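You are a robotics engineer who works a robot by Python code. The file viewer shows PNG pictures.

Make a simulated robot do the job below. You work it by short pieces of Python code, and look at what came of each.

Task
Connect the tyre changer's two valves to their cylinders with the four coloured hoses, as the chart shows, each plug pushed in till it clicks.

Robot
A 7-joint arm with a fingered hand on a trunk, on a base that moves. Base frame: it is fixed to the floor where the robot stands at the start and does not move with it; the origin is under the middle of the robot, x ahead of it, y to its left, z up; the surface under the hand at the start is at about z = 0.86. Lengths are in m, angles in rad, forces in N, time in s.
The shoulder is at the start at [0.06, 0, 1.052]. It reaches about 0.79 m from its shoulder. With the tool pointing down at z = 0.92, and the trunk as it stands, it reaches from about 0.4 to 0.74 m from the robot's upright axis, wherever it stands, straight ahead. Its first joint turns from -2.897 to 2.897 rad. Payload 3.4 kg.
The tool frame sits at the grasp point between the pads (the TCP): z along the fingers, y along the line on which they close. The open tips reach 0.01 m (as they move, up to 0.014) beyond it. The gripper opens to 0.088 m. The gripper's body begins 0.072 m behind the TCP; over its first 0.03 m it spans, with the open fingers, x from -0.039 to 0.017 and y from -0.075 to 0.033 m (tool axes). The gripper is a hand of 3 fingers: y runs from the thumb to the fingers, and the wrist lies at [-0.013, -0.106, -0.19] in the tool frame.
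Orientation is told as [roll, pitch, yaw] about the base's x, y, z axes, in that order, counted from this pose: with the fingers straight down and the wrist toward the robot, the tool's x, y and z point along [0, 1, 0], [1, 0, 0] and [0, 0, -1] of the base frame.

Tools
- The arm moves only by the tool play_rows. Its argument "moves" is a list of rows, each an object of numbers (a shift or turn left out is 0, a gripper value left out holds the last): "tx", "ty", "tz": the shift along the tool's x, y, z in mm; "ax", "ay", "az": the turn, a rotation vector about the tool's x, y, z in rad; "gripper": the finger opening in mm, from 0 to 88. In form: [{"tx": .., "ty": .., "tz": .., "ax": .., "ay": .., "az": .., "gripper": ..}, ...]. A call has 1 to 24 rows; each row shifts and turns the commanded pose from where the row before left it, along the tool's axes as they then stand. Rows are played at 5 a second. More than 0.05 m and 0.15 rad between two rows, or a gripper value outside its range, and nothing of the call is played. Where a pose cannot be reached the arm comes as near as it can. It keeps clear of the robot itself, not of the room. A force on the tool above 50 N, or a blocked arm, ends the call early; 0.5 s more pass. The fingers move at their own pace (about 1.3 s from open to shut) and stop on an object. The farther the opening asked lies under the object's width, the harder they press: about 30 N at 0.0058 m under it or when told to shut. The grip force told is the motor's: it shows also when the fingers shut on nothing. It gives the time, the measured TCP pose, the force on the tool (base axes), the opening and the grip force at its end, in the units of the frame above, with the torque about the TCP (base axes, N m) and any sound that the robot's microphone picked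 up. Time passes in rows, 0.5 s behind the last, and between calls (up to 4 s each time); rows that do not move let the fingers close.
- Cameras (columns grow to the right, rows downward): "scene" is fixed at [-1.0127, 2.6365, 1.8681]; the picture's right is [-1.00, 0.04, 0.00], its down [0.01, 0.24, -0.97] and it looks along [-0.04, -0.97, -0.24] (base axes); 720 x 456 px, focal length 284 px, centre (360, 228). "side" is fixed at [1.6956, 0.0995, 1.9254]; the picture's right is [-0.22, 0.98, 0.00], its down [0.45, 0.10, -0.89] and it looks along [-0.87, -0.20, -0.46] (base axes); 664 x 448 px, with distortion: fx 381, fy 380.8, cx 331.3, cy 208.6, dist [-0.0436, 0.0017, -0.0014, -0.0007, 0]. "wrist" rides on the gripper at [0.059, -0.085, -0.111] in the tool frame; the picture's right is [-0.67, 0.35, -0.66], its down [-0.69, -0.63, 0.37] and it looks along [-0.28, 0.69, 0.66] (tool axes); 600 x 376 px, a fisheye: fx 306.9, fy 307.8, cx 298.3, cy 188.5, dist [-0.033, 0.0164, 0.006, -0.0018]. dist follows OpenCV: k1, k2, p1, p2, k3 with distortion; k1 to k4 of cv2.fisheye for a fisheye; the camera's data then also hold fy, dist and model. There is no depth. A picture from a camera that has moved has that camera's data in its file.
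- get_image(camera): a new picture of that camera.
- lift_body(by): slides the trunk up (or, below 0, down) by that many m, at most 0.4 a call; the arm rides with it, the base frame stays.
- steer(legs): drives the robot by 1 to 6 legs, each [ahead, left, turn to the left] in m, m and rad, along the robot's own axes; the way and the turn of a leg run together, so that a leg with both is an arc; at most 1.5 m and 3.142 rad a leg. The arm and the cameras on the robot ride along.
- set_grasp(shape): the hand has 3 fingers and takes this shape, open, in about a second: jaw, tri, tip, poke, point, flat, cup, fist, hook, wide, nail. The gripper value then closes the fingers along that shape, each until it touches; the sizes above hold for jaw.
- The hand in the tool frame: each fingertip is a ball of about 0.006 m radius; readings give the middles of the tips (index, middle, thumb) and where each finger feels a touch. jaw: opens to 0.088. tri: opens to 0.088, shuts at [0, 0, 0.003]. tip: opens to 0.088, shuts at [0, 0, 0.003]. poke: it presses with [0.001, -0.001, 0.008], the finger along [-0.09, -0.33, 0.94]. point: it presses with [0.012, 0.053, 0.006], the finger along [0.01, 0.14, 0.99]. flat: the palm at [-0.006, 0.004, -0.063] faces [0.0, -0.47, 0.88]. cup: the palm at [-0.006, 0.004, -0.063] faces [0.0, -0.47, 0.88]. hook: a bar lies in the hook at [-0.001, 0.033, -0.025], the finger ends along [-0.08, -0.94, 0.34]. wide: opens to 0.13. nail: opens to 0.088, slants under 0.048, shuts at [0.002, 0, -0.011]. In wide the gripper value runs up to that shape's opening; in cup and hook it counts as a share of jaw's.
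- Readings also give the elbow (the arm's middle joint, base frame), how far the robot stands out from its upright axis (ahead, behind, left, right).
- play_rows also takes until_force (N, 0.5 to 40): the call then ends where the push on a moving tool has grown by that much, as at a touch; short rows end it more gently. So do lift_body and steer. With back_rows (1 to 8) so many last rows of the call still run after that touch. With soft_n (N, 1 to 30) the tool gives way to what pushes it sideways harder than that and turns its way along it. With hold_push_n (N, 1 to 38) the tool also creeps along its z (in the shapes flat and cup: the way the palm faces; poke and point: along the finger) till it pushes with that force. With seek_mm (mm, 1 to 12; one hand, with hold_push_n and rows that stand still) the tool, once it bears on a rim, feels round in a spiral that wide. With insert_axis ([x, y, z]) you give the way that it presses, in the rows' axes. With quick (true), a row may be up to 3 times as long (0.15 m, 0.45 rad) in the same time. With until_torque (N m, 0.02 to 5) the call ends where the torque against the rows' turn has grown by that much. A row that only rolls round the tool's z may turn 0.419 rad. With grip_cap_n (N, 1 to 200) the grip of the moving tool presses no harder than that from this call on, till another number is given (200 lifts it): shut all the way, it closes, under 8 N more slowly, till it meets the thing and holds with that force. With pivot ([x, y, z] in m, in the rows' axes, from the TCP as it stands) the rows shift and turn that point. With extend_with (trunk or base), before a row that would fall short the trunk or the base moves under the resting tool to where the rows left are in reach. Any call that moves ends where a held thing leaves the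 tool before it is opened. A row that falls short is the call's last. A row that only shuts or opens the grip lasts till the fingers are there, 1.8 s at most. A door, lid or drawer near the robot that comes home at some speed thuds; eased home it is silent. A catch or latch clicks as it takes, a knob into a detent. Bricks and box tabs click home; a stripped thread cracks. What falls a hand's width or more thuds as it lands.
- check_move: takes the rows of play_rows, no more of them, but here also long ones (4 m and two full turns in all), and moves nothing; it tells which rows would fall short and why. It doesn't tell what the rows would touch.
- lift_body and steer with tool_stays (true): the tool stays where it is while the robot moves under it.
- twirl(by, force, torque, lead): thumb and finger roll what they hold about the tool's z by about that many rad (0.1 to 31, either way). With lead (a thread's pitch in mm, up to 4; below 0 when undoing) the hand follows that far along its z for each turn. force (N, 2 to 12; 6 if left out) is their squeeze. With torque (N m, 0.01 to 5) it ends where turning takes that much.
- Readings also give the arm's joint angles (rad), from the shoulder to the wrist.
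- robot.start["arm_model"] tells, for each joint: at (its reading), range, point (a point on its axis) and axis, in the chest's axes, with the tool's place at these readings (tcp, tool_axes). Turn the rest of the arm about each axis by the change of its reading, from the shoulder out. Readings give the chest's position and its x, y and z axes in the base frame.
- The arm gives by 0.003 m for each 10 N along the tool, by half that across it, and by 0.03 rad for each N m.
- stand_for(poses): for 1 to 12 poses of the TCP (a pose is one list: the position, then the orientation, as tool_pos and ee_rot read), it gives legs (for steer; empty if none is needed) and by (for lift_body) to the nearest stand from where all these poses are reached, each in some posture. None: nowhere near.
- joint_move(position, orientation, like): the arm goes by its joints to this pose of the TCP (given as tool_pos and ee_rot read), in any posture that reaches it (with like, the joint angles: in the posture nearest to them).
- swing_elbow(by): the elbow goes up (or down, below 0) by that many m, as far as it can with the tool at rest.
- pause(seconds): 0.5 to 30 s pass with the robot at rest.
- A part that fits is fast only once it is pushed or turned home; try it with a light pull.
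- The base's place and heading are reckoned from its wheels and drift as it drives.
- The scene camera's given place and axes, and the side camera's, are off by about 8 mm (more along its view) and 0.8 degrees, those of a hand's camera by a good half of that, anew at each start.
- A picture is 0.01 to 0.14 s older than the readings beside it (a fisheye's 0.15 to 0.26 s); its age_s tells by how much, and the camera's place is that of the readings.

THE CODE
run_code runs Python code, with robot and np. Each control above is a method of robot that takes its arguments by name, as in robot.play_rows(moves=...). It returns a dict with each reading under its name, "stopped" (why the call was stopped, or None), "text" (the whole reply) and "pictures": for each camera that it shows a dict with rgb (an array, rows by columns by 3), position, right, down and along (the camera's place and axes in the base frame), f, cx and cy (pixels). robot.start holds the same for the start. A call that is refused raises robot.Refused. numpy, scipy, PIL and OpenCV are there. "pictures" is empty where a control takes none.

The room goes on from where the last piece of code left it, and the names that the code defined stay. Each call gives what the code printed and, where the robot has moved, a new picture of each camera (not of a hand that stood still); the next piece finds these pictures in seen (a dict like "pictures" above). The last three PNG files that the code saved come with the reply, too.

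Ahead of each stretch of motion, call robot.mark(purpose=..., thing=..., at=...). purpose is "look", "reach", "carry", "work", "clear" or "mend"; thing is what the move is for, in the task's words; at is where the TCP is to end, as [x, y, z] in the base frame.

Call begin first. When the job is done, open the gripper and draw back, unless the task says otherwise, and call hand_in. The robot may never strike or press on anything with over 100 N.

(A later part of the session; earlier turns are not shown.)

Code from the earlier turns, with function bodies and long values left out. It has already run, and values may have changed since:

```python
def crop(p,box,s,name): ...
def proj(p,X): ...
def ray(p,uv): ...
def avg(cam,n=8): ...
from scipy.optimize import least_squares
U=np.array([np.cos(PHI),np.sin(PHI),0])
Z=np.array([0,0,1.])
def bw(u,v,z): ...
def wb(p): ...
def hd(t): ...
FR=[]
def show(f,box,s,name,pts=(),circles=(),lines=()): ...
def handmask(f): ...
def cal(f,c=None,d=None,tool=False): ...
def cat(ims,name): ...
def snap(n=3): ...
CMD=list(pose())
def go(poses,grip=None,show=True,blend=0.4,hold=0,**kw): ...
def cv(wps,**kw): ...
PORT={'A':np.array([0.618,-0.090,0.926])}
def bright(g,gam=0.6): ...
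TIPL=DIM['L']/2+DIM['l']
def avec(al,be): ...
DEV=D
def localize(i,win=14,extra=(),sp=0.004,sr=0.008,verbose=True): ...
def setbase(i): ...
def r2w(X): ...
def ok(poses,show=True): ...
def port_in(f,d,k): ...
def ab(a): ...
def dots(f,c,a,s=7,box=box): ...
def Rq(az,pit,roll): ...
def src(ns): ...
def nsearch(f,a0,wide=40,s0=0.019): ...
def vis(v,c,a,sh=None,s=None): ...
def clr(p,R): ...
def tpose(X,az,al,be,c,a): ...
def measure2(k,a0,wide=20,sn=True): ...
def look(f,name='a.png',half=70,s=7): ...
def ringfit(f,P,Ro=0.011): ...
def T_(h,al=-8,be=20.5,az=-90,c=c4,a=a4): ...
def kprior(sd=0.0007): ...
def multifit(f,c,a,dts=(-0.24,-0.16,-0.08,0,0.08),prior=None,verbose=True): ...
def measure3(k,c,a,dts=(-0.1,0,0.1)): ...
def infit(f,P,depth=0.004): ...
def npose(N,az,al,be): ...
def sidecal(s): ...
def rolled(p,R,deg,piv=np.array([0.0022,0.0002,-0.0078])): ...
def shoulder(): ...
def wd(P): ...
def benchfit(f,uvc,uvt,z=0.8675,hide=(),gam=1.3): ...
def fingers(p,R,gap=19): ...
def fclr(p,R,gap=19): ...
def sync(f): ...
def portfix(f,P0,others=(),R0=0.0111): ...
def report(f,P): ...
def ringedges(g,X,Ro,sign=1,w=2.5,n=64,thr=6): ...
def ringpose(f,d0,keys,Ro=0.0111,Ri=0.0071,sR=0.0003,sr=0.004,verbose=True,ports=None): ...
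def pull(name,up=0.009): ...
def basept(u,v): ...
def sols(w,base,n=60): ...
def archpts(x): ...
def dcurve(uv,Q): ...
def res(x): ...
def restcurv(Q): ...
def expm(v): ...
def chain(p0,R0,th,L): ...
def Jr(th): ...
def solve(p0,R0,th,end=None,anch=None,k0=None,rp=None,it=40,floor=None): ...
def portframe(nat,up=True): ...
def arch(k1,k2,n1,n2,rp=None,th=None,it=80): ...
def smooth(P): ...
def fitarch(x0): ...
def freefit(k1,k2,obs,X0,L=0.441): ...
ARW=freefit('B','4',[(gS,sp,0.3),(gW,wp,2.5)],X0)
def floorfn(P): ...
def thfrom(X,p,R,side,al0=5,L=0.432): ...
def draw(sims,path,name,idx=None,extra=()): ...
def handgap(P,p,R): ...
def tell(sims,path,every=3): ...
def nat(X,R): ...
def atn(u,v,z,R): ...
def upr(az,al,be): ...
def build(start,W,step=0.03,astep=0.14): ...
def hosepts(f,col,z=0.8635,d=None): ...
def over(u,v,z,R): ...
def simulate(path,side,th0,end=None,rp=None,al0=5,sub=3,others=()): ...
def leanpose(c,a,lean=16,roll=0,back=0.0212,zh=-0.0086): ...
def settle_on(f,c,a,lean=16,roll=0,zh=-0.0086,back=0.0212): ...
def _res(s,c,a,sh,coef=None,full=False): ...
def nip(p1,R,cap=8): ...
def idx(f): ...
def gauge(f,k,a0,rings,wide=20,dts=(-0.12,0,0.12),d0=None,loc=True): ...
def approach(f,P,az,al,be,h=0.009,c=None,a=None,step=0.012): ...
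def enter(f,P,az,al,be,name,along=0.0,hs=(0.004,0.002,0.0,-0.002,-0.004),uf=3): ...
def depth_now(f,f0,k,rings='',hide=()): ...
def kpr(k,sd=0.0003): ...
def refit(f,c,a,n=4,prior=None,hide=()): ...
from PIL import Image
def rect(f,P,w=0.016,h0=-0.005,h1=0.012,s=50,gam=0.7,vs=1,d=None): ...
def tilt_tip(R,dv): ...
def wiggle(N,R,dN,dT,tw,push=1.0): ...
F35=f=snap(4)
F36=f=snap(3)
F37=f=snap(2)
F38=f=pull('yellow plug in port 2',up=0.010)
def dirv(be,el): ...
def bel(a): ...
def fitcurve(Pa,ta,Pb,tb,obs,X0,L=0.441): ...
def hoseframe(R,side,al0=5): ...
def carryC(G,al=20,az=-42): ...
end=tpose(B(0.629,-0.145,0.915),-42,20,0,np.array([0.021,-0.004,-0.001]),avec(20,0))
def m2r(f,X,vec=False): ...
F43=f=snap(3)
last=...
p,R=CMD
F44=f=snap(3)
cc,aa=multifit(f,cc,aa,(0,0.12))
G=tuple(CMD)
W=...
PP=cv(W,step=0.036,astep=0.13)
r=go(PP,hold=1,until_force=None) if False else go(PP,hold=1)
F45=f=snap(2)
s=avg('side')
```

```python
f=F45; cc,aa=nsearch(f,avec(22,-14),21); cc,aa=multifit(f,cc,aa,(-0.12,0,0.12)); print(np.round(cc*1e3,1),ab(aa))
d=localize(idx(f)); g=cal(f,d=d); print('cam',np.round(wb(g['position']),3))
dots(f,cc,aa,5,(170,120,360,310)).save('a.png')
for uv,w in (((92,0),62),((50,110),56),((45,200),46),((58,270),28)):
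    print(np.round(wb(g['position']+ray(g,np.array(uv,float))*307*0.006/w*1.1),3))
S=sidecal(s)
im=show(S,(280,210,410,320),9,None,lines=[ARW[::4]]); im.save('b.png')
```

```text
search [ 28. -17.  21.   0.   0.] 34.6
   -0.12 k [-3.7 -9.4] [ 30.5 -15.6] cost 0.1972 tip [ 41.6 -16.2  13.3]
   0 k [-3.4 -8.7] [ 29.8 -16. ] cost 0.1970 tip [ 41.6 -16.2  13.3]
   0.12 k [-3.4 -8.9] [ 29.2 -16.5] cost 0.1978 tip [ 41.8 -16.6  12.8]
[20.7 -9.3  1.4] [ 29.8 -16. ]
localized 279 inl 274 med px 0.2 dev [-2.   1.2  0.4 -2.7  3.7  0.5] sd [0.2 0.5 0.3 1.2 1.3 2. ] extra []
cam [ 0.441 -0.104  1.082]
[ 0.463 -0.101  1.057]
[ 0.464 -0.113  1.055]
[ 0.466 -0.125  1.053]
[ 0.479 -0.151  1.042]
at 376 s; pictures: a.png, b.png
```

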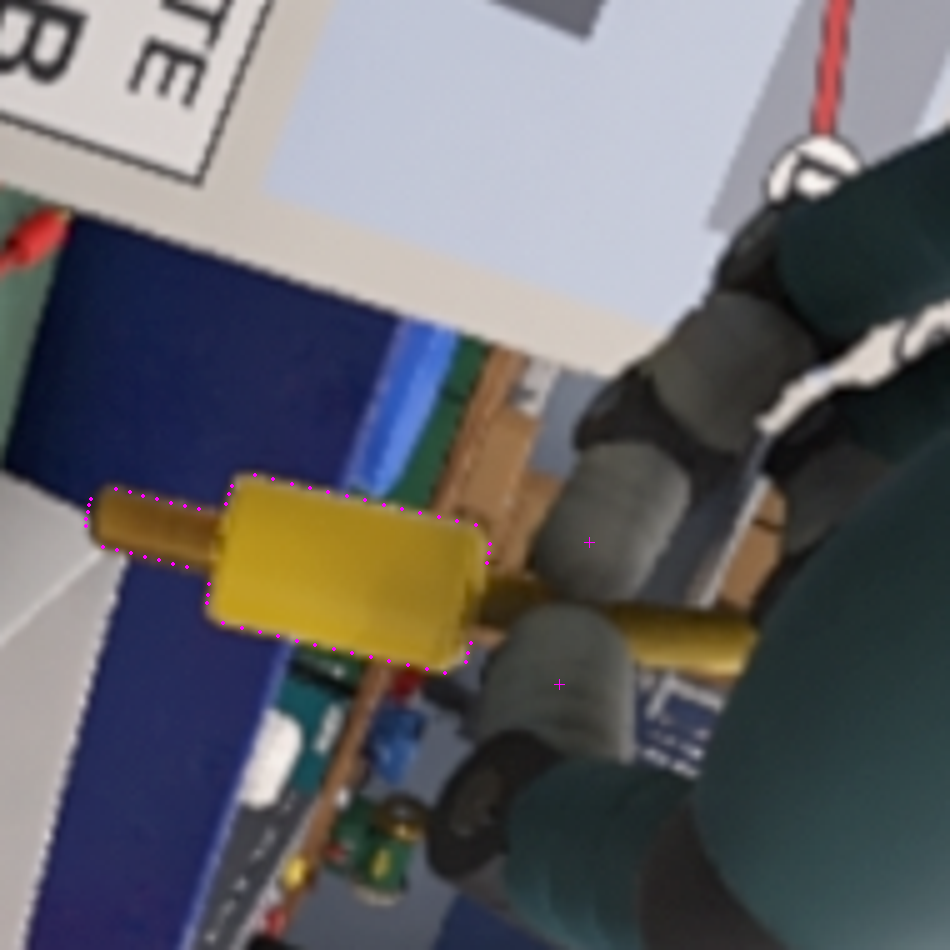

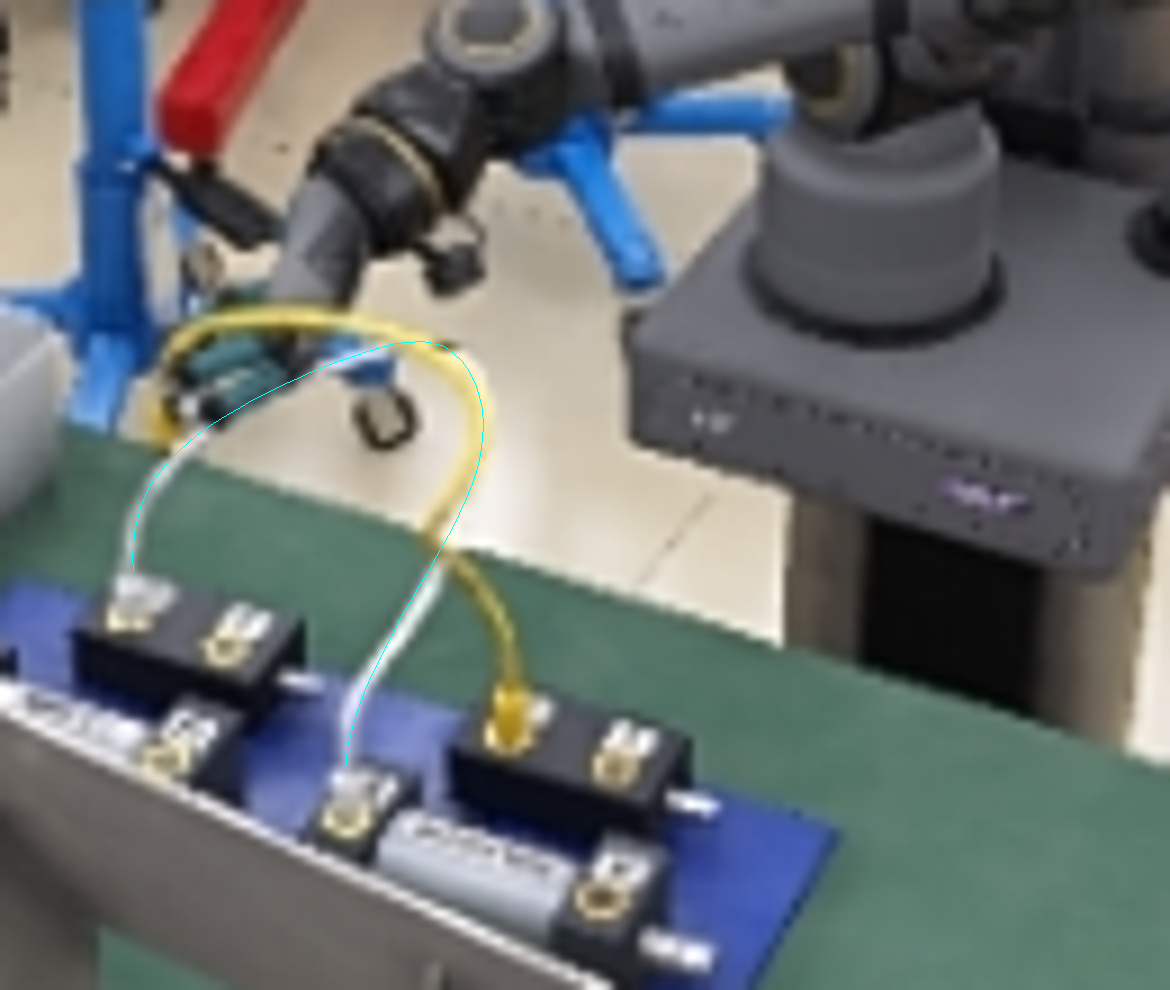

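```python
sync(F45); setbase(idx(F45))
W=[atn(0.64,-0.15,1.078,upr(-45,29,-5)),atn(0.64,-0.146,1.04,upr(-42,28,-6)),atn(0.629,-0.145,1.004,upr(-42,27,-6))]
PP=cv(W,step=0.022,astep=0.1); print(len(PP),ok(PP),[clr(*w) for w in PP[::3]],[handgap(ARW[::10],*w) for w in PP])
print([np.round(wb(r2w(p+R@np.array([0.059,-0.085,-0.111]))),3) for p,R in PP[::2]])
r=go(PP,hold=1)
F46=f=snap(2); s=avg('side'); crop(s,(280,210,410,320),9,'b.png')
Image.fromarray(bright(f,0.7)['rgb']).resize((1500,940),Image.LANCZOS).save('a.png')
```

```text
8 True [(161, 'thumb', 'cCD'), (141, 'fing', 'chart'), (83, 'thumb', 'cCD')] [(6, 'cam'), (-5, 'cam'), (-3, 'cam'), (-1, 'cam'), (-21, 'cam'), (-16, 'cam'), (-14, 'wrist'), (-20, 'wrist')]
[array([ 0.45 , -0.108,  1.078]), array([ 0.487, -0.109,  1.077]), array([ 0.499, -0.118,  1.049]), array([ 0.492, -0.118,  1.004])]
time_s: 378.0
contact_force: [-0.7, -0.4, -0.9]
moment: [-0.05, -0.01, 0.02]
finger_gap: 0.0
grasp_force: 4.6
fingertips: [[0.0053, 0.0041, -0.0084], [-0.007, -0.0013, -0.0494], [0.0025, -0.011, -0.0107]]
joint angles: [2.347, -1.075, 1.772, 1.881, -0.569, -0.873, 0.215]
elbow: [0.2734, 0.0454, 1.1699]
at [ 0.5826 -0.3071  1.0031] off mm [ 2.7 -1.6 -1.2] rot [-0.     0.001  0.005]
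at 378 s; pictures: scene, wrist, side, b.png, a.png
```

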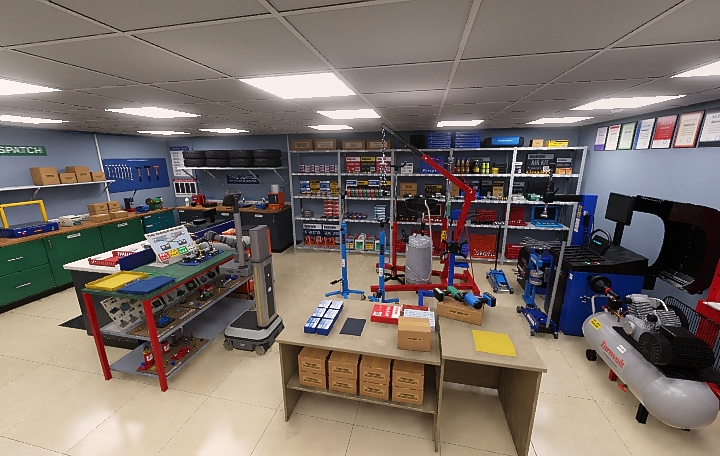

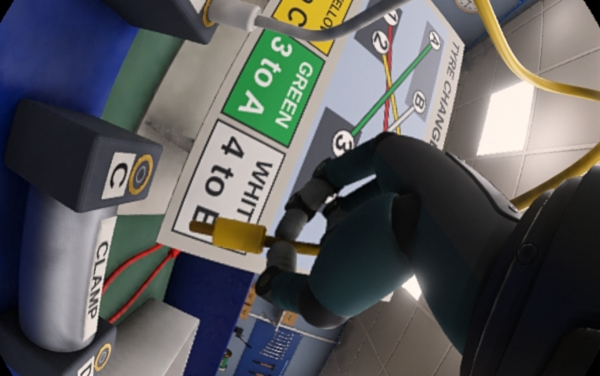

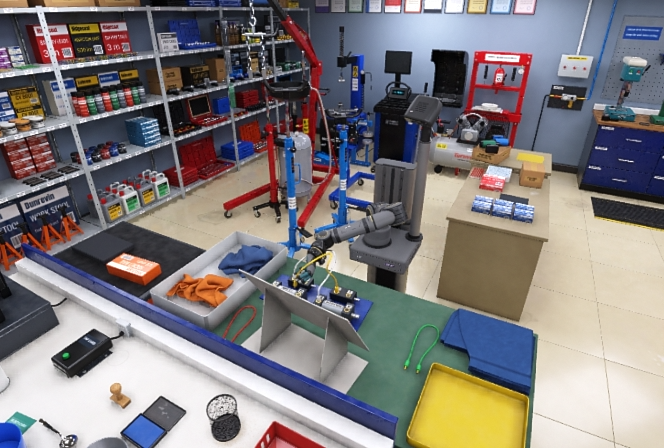

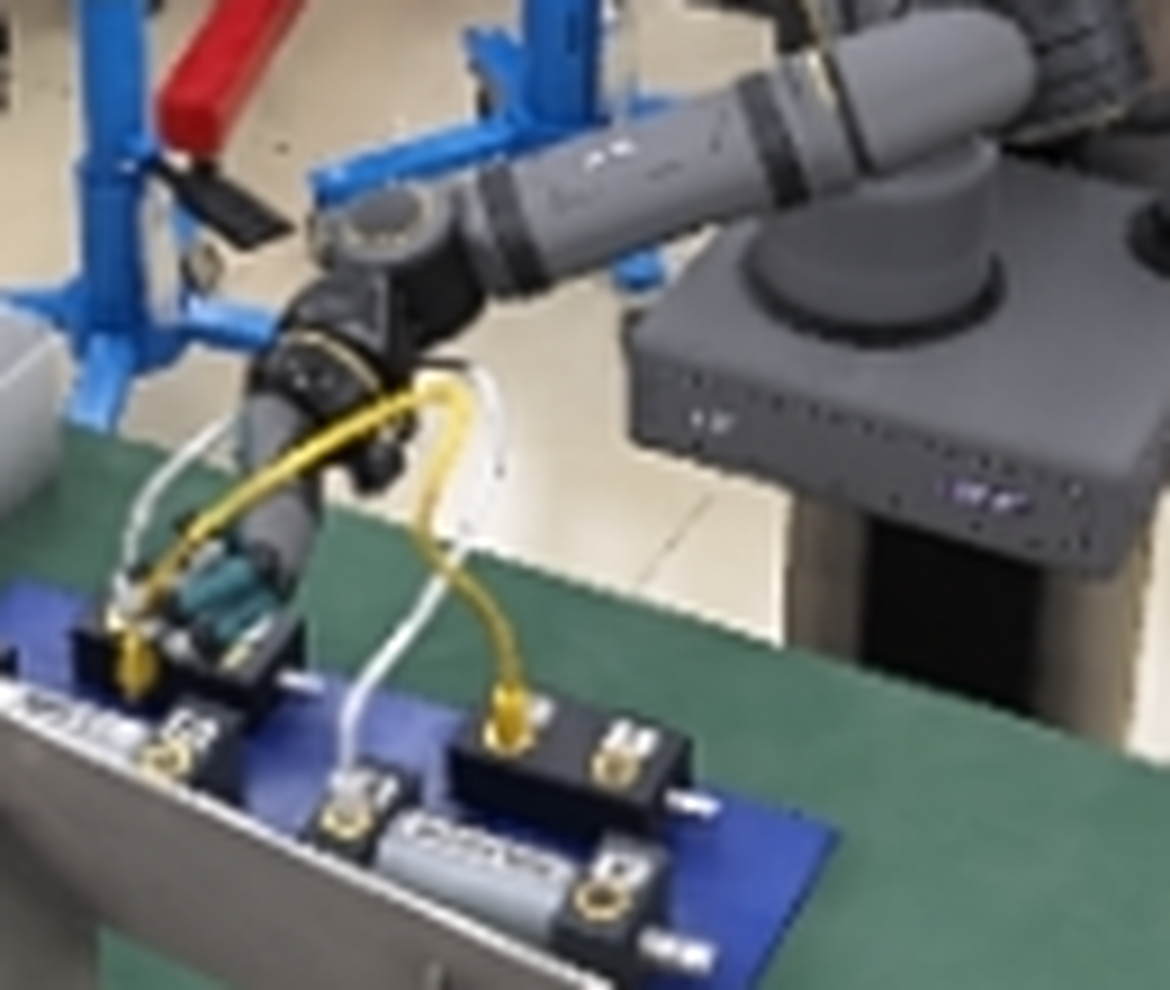

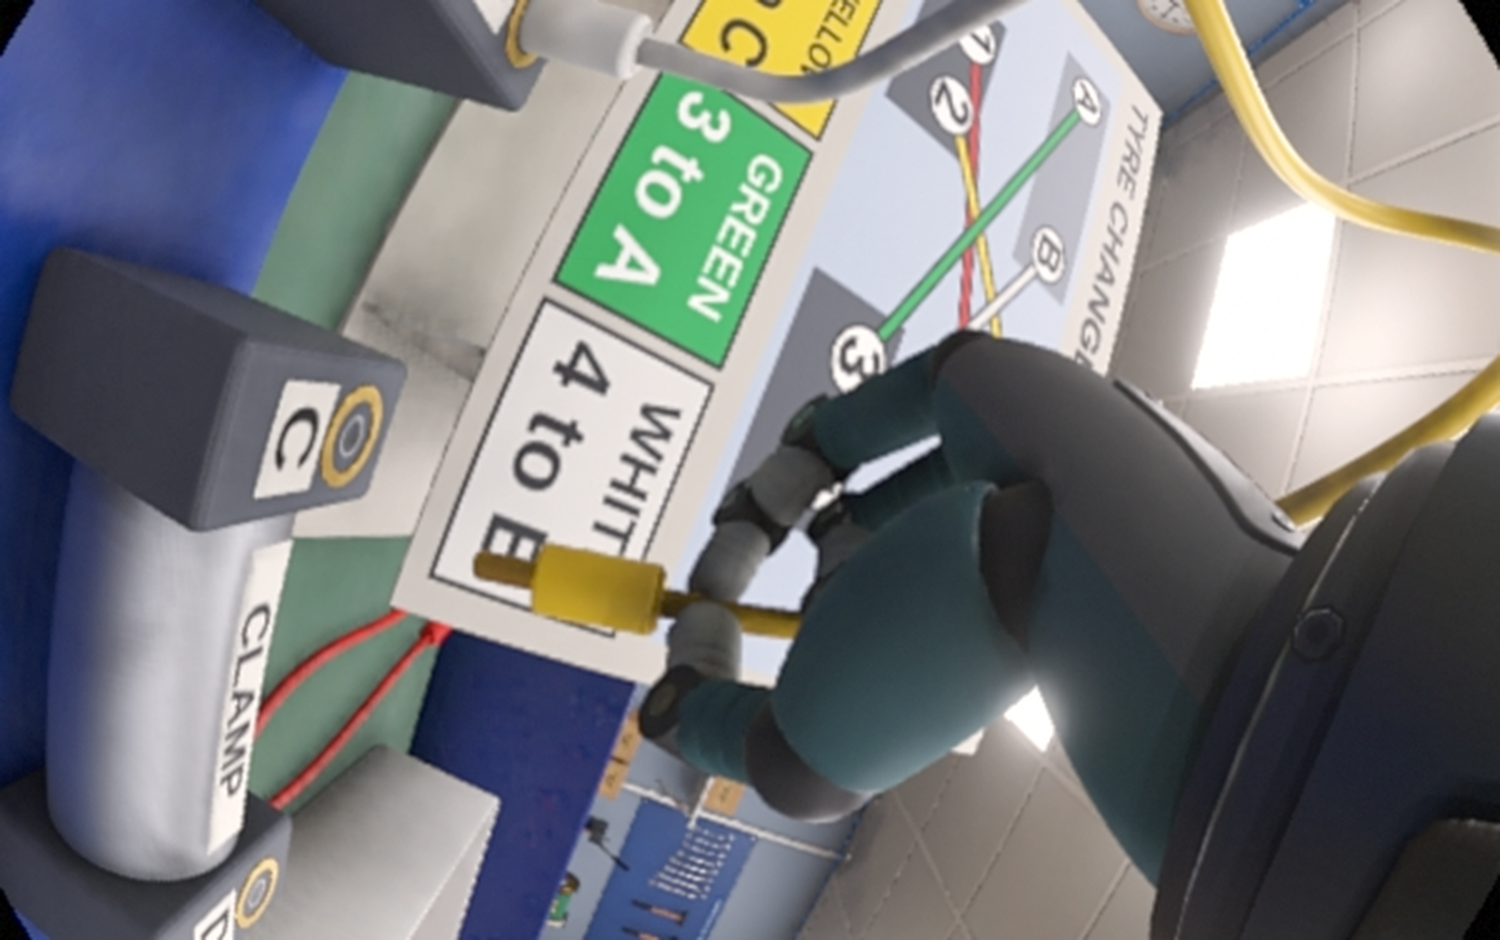

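```python
f=F46; c,a,P=gauge(f,'C',avec(30,-16),'CD',wide=12,dts=(-0.15,0,0.15))
print(np.round(c*1e3,1),ab(a)); report(f,port_in(f,DEV[idx(f)],'C'))
print([round(np.linalg.norm(port_in(f,dd,'C')-cal(f)['position'])*1e3,1) for dd in (DEV[idx(f)],f['d'])])
cat(vis(f['v'],c,a),'b.png'); look(f,half=80,s=6)
for be in (-8,-12,-16):
    T=tpose(P-Z*0.012,-42,30,be,c,a); print(be,clr(*T),np.round(wb(r2w(T[0]+T[1]@np.array([0.059,-0.085,-0.111]))),3))
```

```text
search [ 35.  -14.   20.5   0.    0.5] 37.2
   -0.15 k [-2.  -5.9] [ 32.6 -16.1] cost 0.3904 tip [ 39.7 -14.5  17.6]
   0 k [-1.8 -5.7] [ 32.3 -16.4] cost 0.3909 tip [ 39.7 -14.6  17.5]
   0.15 k [-1.9 -5.7] [ 32.3 -16.3] cost 0.3889 tip [ 39.7 -14.6  17.6]
localized 337 inl 313 med px 0.28 dev [-1.8  1.3  0.7 -1.7  2.7  6.8] sd [0.2 0.2 0.1 0.7 0.9 1.1] extra []
dev [ 1.  -5.1 -1.4  1.7 -0.  12.3] Ro 10.12 Ri 7.13 bias 0.70 rms 0.29 ranges [np.float64(152.3), np.float64(206.5)] sd [0.53 0.16 0.26 2.09 2.92 3.85 0.07]
tip-port: along sight 8.6 across -12.3 up 30.7 axis [-0.064 -0.191 -0.98 ]
[19.4 -7.5  4.7] [ 32.3 -16.3]
tip-port: along sight 3.6 across -7.8 up 32.9 axis [-0.064 -0.191 -0.98 ]
[np.float64(158.0), np.float64(152.3)]
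-8 (30, 'thumb', 'cCD') [ 0.486 -0.105  0.953]
-12 (28, 'thumb', 'cCD') [ 0.485 -0.101  0.948]
-16 (26, 'thumb', 'cCD') [ 0.485 -0.097  0.942]
at 378 s; pictures: b.png, a.png
```

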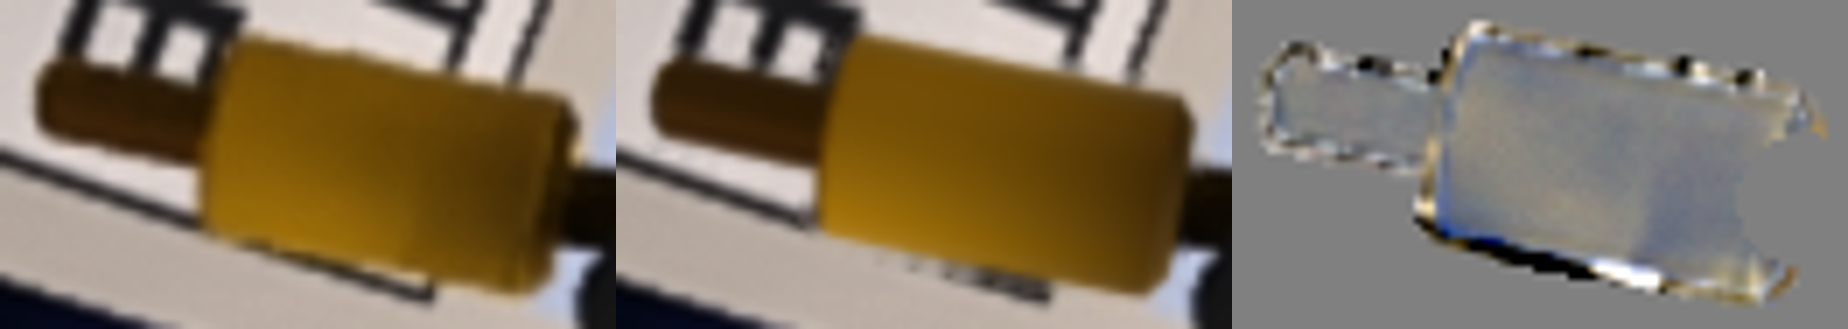

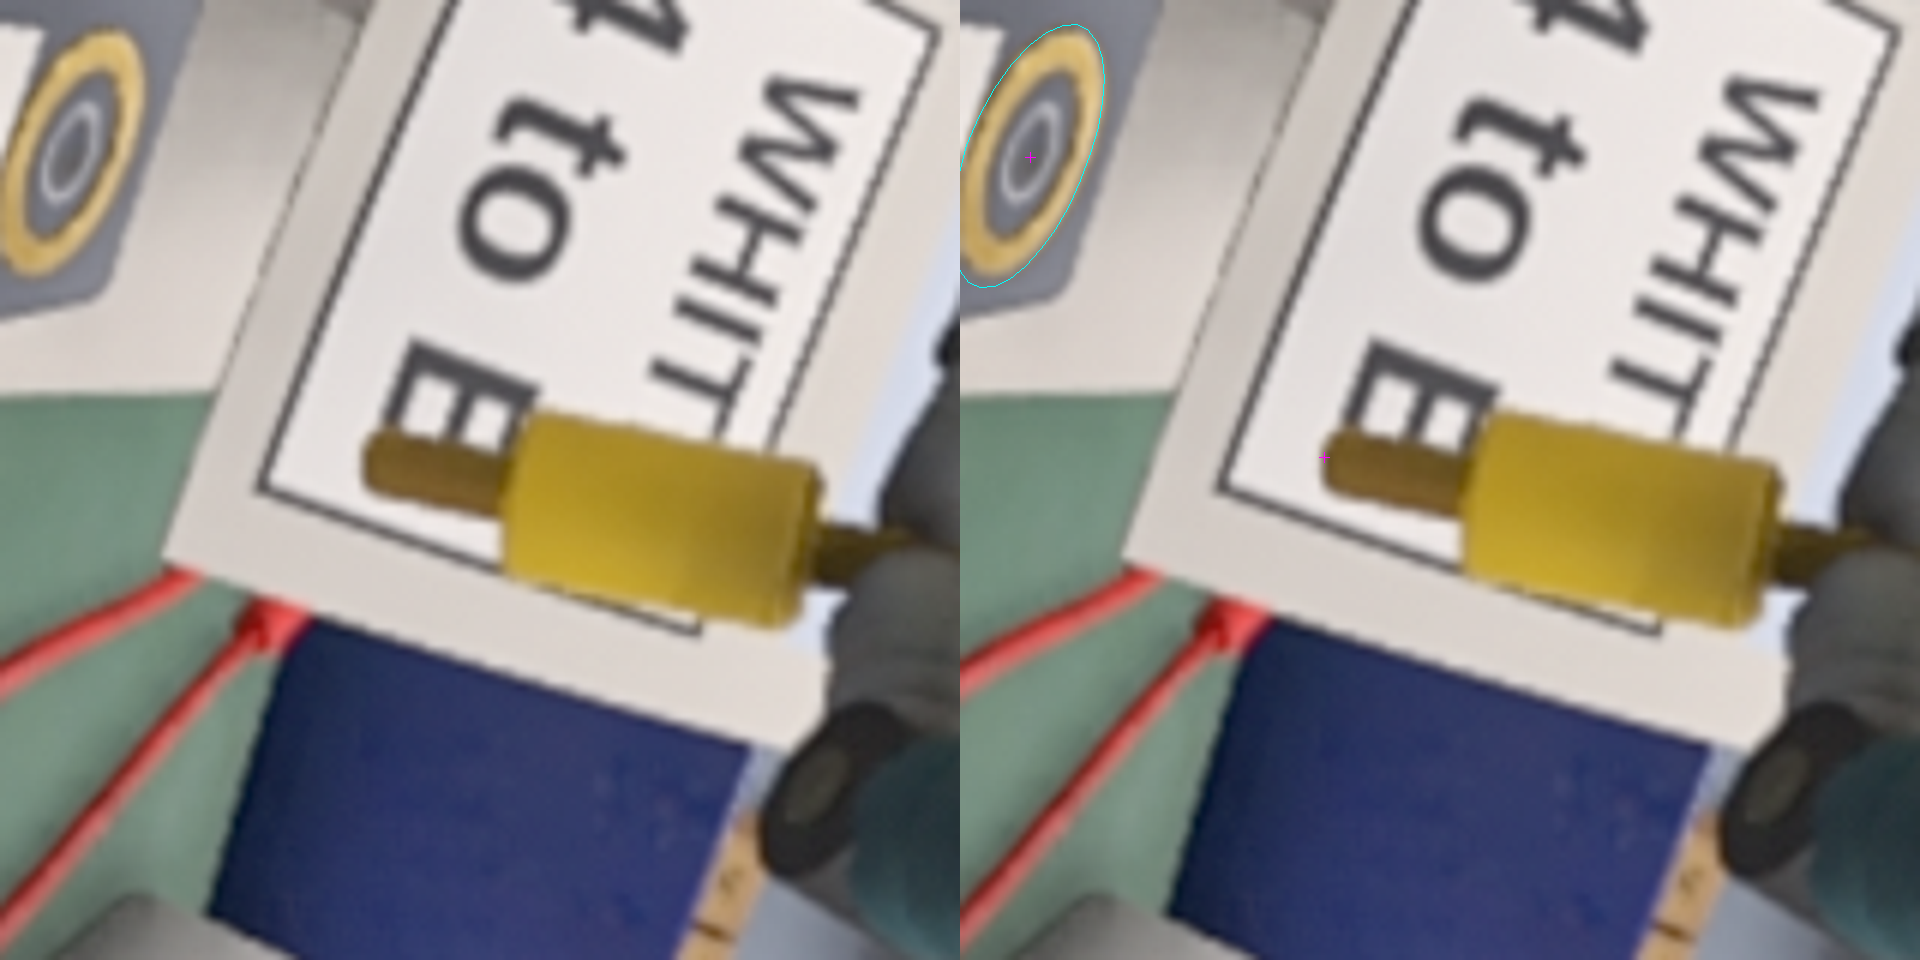

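```python
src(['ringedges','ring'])
def ringcen(g,P,Ro=0.0106):
    """3D centre of a ring at that height plus its apparent radius, in one view"""
    gb=bright(g,0.7); x=np.r_[P[:2],Ro]
    for w in (6,4,2.5,2):
        e=ringedges(gb,np.r_[x[:2],P[2]],x[2],1,w)
        if len(e)==0 or len(e[0])<8: return None
        def res(x):
            r=((proj(g,np.r_[x[:2],P[2]]+x[2]*e[0])-e[1])*e[2]).sum(1)/0.5; return np.sign(r)*np.sqrt(2*np.log1p(r*r/2))
        s_=least_squares(res,x,x_scale=1e-3); x=s_.x
    return np.r_[x[:2],P[2]],x[2],np.sqrt(2*s_.cost/len(s_.fun))*.5,len(e[0])
ims=[];OB={'C':[],'D':[]}
for k in 'CD':
  for i in sorted(DEV):
    if i<75: continue
    g=cal(FR[i],d=DEV[i]); uv=proj(g,PORT[k]); dv=g['position']-PORT[k]; rg=np.linalg.norm(dv)
    if 25<uv[0]<575 and 12<uv[1]<364 and dv[2]/rg>0.2 and rg<0.33 and handmask(FR[i])[int(uv[1]),int(uv[0])]:
        o=ringcen(g,PORT[k])
        if o is None: continue
        print(k,i,'rg %.3f el %.0f'%(rg,np.degrees(np.arcsin(dv[2]/rg))),np.round(wb(o[0]),4),'R %.2f rms %.2f n %d'%(o[1]*1e3,o[2],o[3]),np.round(wb(g['position']),3))
        OB[k].append((i,g,proj(g,o[0]),o)); ims.append(show(bright(g,0.7),(int(uv[0])-30,int(uv[1])-30,int(uv[0])+30,int(uv[1])+30),4,None,pts=[PORT[k]],lines=[[o[0]+o[1]*hd(t) for t in np.linspace(0,6.283,30)]]))
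cat(ims[:8],'a.png'); 
if len(ims)>8: cat(ims[8:16],'b.png')
print({k:np.round(wb(v),4) for k,v in PORT.items()})
```

```text
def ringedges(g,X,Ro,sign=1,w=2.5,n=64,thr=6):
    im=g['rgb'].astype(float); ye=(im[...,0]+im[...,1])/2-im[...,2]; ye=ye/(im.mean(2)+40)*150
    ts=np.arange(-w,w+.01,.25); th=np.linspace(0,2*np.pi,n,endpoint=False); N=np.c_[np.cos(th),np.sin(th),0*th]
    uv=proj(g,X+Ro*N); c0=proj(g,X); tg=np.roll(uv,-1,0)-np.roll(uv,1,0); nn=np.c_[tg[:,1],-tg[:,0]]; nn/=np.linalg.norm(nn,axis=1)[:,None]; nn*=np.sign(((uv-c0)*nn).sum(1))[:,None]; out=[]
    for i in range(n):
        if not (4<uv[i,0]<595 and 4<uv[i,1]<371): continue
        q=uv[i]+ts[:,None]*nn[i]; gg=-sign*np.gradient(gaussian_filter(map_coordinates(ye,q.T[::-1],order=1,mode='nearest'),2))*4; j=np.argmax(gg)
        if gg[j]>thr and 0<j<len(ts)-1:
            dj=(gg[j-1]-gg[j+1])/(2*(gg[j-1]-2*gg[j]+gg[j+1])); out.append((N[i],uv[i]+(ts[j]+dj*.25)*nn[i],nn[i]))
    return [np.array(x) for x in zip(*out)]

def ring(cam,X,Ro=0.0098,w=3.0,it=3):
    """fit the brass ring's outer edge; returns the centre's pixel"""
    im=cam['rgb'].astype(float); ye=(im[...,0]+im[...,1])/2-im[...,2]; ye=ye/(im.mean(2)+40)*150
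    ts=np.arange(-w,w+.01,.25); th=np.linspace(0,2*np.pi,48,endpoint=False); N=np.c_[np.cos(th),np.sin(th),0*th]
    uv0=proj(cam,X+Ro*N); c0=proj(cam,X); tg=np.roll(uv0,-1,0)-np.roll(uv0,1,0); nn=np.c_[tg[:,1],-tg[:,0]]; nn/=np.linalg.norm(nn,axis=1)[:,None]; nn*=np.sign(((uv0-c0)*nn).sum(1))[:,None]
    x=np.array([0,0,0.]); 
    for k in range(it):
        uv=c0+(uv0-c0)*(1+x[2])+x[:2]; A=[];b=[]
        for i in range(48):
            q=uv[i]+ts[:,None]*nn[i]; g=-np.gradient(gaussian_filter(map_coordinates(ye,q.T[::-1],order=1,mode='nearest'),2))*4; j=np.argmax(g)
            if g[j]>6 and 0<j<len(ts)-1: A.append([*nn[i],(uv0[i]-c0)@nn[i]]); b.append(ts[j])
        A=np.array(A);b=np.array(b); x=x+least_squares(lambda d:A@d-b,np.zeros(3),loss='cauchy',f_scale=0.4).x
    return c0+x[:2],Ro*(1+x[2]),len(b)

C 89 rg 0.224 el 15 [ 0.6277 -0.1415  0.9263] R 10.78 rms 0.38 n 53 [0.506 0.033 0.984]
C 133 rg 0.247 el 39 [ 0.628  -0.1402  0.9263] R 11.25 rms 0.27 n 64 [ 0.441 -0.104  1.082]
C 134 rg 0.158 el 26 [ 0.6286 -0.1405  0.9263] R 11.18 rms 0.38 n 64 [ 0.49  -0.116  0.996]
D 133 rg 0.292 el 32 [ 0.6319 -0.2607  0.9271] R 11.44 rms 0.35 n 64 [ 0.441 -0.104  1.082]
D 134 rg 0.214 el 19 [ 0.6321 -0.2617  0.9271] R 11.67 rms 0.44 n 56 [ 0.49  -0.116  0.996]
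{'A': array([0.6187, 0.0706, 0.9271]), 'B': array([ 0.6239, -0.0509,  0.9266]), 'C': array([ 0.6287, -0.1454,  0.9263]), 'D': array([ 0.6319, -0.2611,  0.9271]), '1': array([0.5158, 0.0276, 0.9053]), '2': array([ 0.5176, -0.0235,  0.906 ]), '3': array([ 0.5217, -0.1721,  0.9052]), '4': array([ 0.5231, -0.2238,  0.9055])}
at 378 s; pictures: a.png
```

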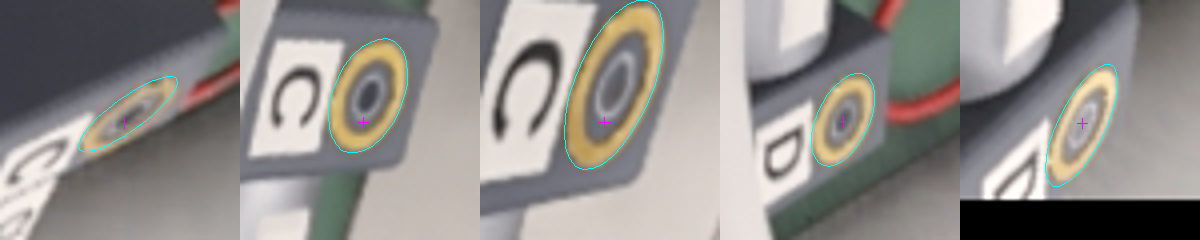

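```python
PORT['C']=bw(0.6283,-0.1404,0.9265); PORT['D']=bw(0.6322,-0.2613,0.9270)
for q in (F35,F36,F37,F38):
    P=port_in(q,DEV[idx(q)],'2'); Pt=q['tR'].T@(P-q['tp']); at=q['tR'].T@(-Z); k=Pt+at*(0.003-Pt[0])/at[0]; print(np.round(k*1e3,1),ab(at),np.round(np.array(q['st']['fingertips'])[[0,2]].mean(0)*1e3,1))
def kprior(k0=(-0.0025,-0.0058),sd=0.0005):
    return lambda c,a:((c+a*(0.003-c[0])/a[0])[1:]-np.array(k0))/sd
for q in (F44,F45,F46):
    c,a=q['plug']; g=cal(q,tool=True); los=(c-g['position'])/np.linalg.norm(c-g['position'])
    c,a=multifit(q,c+los*0.001,a,(-0.12,0,0.12),prior=kprior(sd=0.0003)); print(np.round(c*1e3,1),ab(a),'range %.1f'%(np.linalg.norm(c+a*TIPL-g['position'])*1e3))
f=F46; f['P']=port_in(f,DEV[idx(f)],'C'); report(f,f['P'])
```

```text
[ 3.  -2.3 -5.8] [16.5 -0.3] [  3.6  -3.3 -10.2]
[ 3.  -3.5 -6.2] [16.6 -0.4] [  3.6  -3.3 -10.2]
[ 3.  -1.5 -5.7] [16.5 -0.5] [  2.8  -2.8 -10.6]
[ 3.  -2.4 -5.5] [16.4 -0.3] [ 4.  -2.7 -9.9]
   -0.12 k [-2.4 -6.7] [ 19.6 -10.2] cost 0.1874 tip [ 45.8 -10.6   8.6]
   0 k [-2.3 -6.6] [ 19.6 -10.2] cost 0.1875 tip [ 45.8 -10.5   8.6]
   0.12 k [-2.2 -6.3] [ 17.2 -11.7] cost 0.1880 tip [ 46.2 -11.5   7.1]
[22.7 -6.1  0.3] [ 19.6 -10.2] range 143.6
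   -0.12 k [-2.4 -6.4] [ 26.9 -17.7] cost 0.2185 tip [ 41.8 -16.3  13.2]
   0 k [-2.5 -6.4] [ 27.1 -17.5] cost 0.2187 tip [ 41.7 -16.2  13.4]
   0.12 k [-2.5 -6.4] [ 27.  -17.6] cost 0.2197 tip [ 41.7 -16.3  13.3]
[20.5 -8.7  2.5] [ 26.9 -17.7] range 145.4
   -0.12 k [-2.  -5.9] [ 32.6 -16.1] cost 0.3647 tip [ 39.7 -14.5  17.6]
   0 k [-2.  -5.9] [ 32.6 -16. ] cost 0.3654 tip [ 39.7 -14.5  17.6]
   0.12 k [-2.  -5.9] [ 32.6 -16.1] cost 0.3656 tip [ 39.7 -14.5  17.6]
[19.5 -7.6  4.6] [ 32.6 -16.1] range 150.2
tip-port: along sight 4.6 across -12.8 up 32.7 axis [-0.058 -0.191 -0.98 ]
at 378 s; pictures: none, as the robot has not moved
```

```python
robot.mark(purpose='carry',thing='yellow plug to port C',at=[float(x) for x in tpose(F46['P']+Z*0.009,-42,31,-14,*F46['plug'])[0]])
a_=avec(31,-16); c_=np.array([0.003,-0.0023,-0.0058])+a_*0.0202
F47=f=approach(F46,F46['P'],-42,31,-14,h=0.009,c=c_,a=a_)
c,a=nsearch(f,a_,12); c,a=multifit(f,c,a,(-0.12,0,0.12),prior=kprior(sd=0.0004)); print(np.round(c*1e3,1),ab(a))
d=localize(idx(f)); f['P']=port_in(f,d,'C'); report(f,f['P']); o=ringcen(cal(f),f['P']); print('ring shift',np.round((o[0]-f['P'])*1e3,1),o[1:]); report(f,o[0])
cat(vis(f['v'],c,a),'b.png')
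Image.fromarray(rect(f,f['P'],h0=-0.008,h1=0.052,s=20,w=0.02)).save('a.png')
```

```text
4 True [69, 61, 52, 46]
time_s: 379.5
contact_force: [-0.4, 0.2, -0.9]
moment: [-0.01, 0.01, 0.04]
finger_gap: 0.0
grasp_force: 5.2
fingertips: [[0.0053, 0.0041, -0.0084], [-0.007, -0.0013, -0.0494], [0.0025, -0.011, -0.0107]]
joint angles: [2.334, -1.093, 1.841, 1.925, -0.387, -0.843, 0.236]
elbow: [0.2676, 0.0525, 1.1658]
at [ 0.5794 -0.3007  0.9799] off mm [-1.   0.2 -0.3] rot [-0.003  0.001  0.   ]
search [ 36.  -15.   21.    1.    0.5] 37.8
   -0.12 k [-2.  -6.1] [ 33.1 -16.3] cost 0.3546 tip [ 39.5 -14.7  17.7]
   0 k [-2.1 -6.1] [ 33.  -16.2] cost 0.3545 tip [ 39.5 -14.8  17.6]
   0.12 k [-2.1 -6.1] [ 33.  -16.3] cost 0.3529 tip [ 39.5 -14.8  17.6]
[19.4 -7.8  4.5] [ 33.  -16.3]
localized 268 inl 255 med px 0.27 dev [-0.8  1.3  1.2 -0.   2.   5.3] sd [0.2 0.2 0.1 0.7 0.9 1.3] extra []
tip-port: along sight 1.0 across -0.5 up 9.3 axis [-0.011 -0.054 -0.998]
ring shift [ 0.2 -0.6  0. ] (np.float64(0.01094013690610505), np.float64(0.46989709277344727), 64)
tip-port: along sight 0.5 across -0.1 up 9.3 axis [-0.011 -0.054 -0.998]
at 379 s; pictures: scene, wrist, side, b.png, a.png
```

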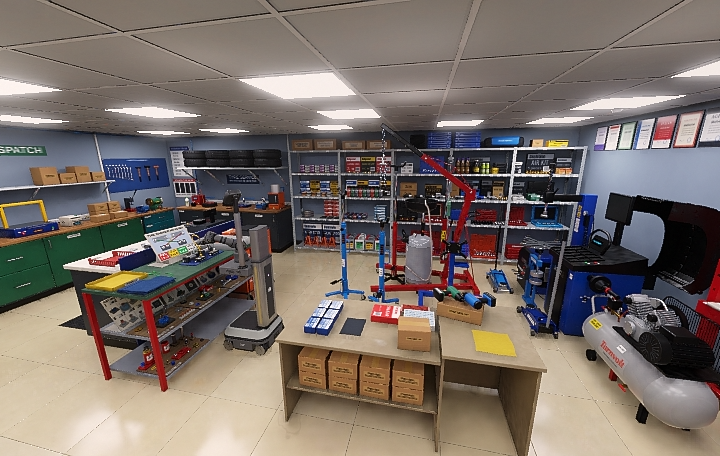

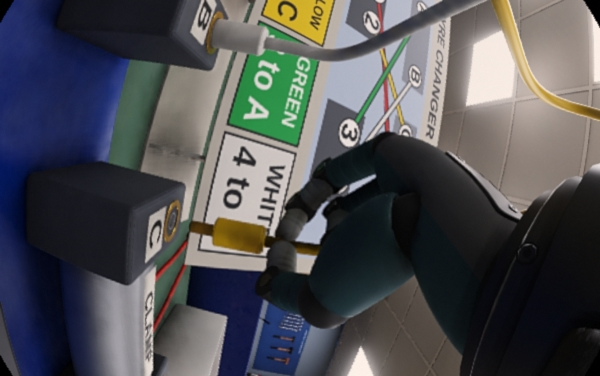

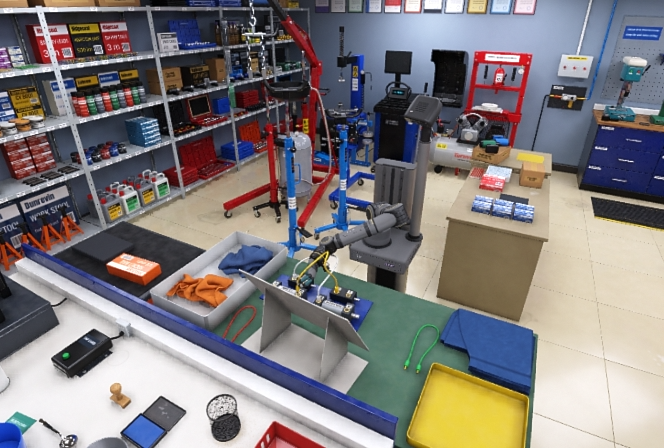

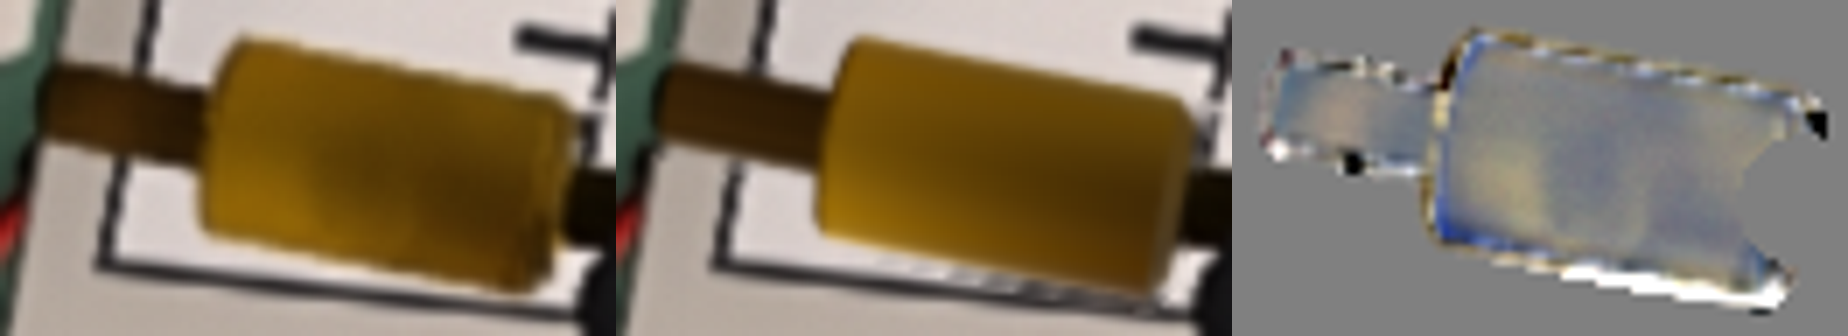

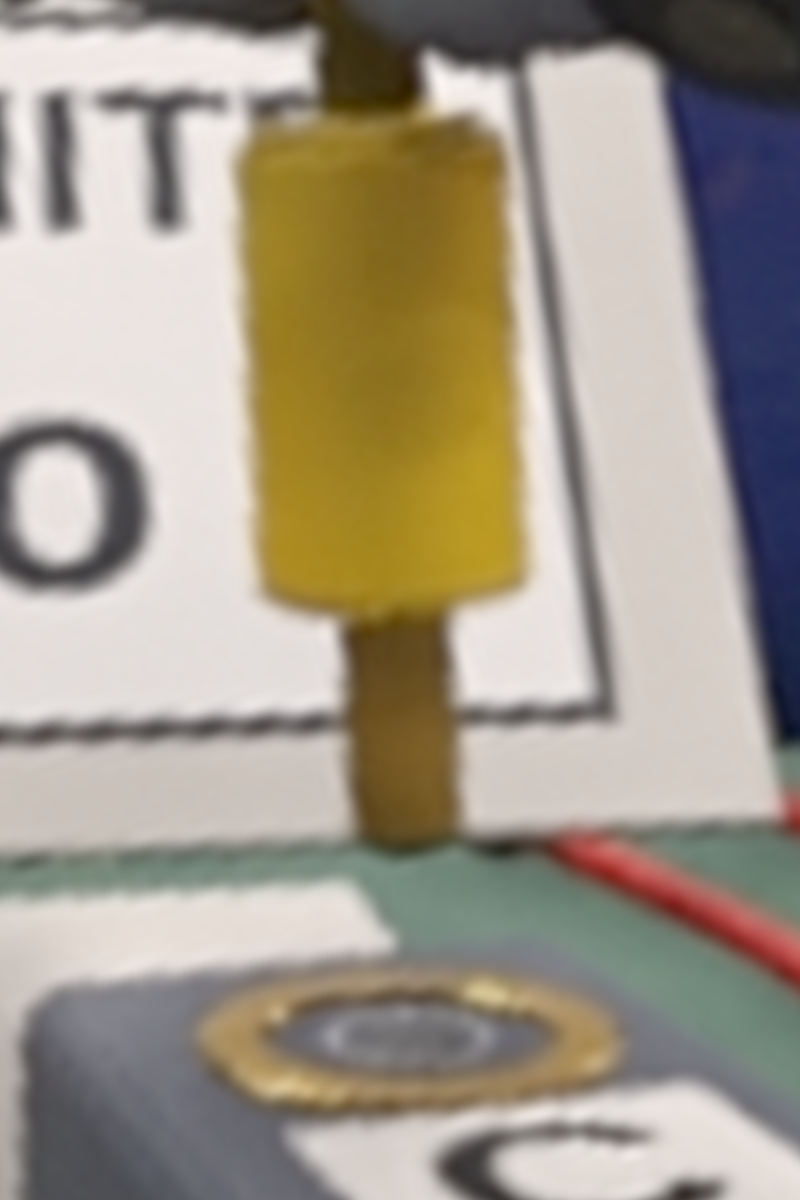

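```python
F47['P']=o[0]
F48=f=enter(F47,o[0],-42,32,-16,'yellow plug into port C',along=0.0,hs=(0.005,0.0025,0.0005,-0.0015,-0.004))
d=localize(idx(f)); f['P']=port_in(f,d,'C')+(F47['P']-port_in(F47,DEV[idx(F47)],'C'))
cat([Image.fromarray(rect(F47,F47['P'],h0=-0.008,h1=0.052,s=20,w=0.016)),Image.fromarray(rect(f,f['P'],h0=-0.008,h1=0.052,s=20,w=0.016))],'a.png')
```

```text
clear (32, 'thumb', 'cCD') (23, 'thumb', 'cCD')
time_s: 381.4
contact_force: [-0.3, -0.2, 2.9]
moment: [-0.01, 0.01, -0.03]
finger_gap: 0.0
grasp_force: 4.6
fingertips: [[0.0053, 0.0041, -0.0084], [-0.007, -0.0013, -0.0494], [0.0025, -0.011, -0.0107]]
joint angles: [2.34, -1.11, 1.866, 1.93, -0.326, -0.846, 0.236]
elbow: [0.276, 0.0508, 1.1613]
stopped in row 6: the force on the tool changed by as much as was asked; the commanded pose now lies on the row's line, as far along as the tool got
at [ 0.5789 -0.3003  0.9692] off mm [1.1 1.7 2.6] rot [-0.001  0.001 -0.003]
localized 224 inl 213 med px 0.25 dev [-1.2 -0.4  1.6 -0.2  0.3  8.7] sd [0.3 0.2 0.1 0.7 0.9 1.4] extra []
at 381 s; pictures: scene, wrist, side, a.png
```

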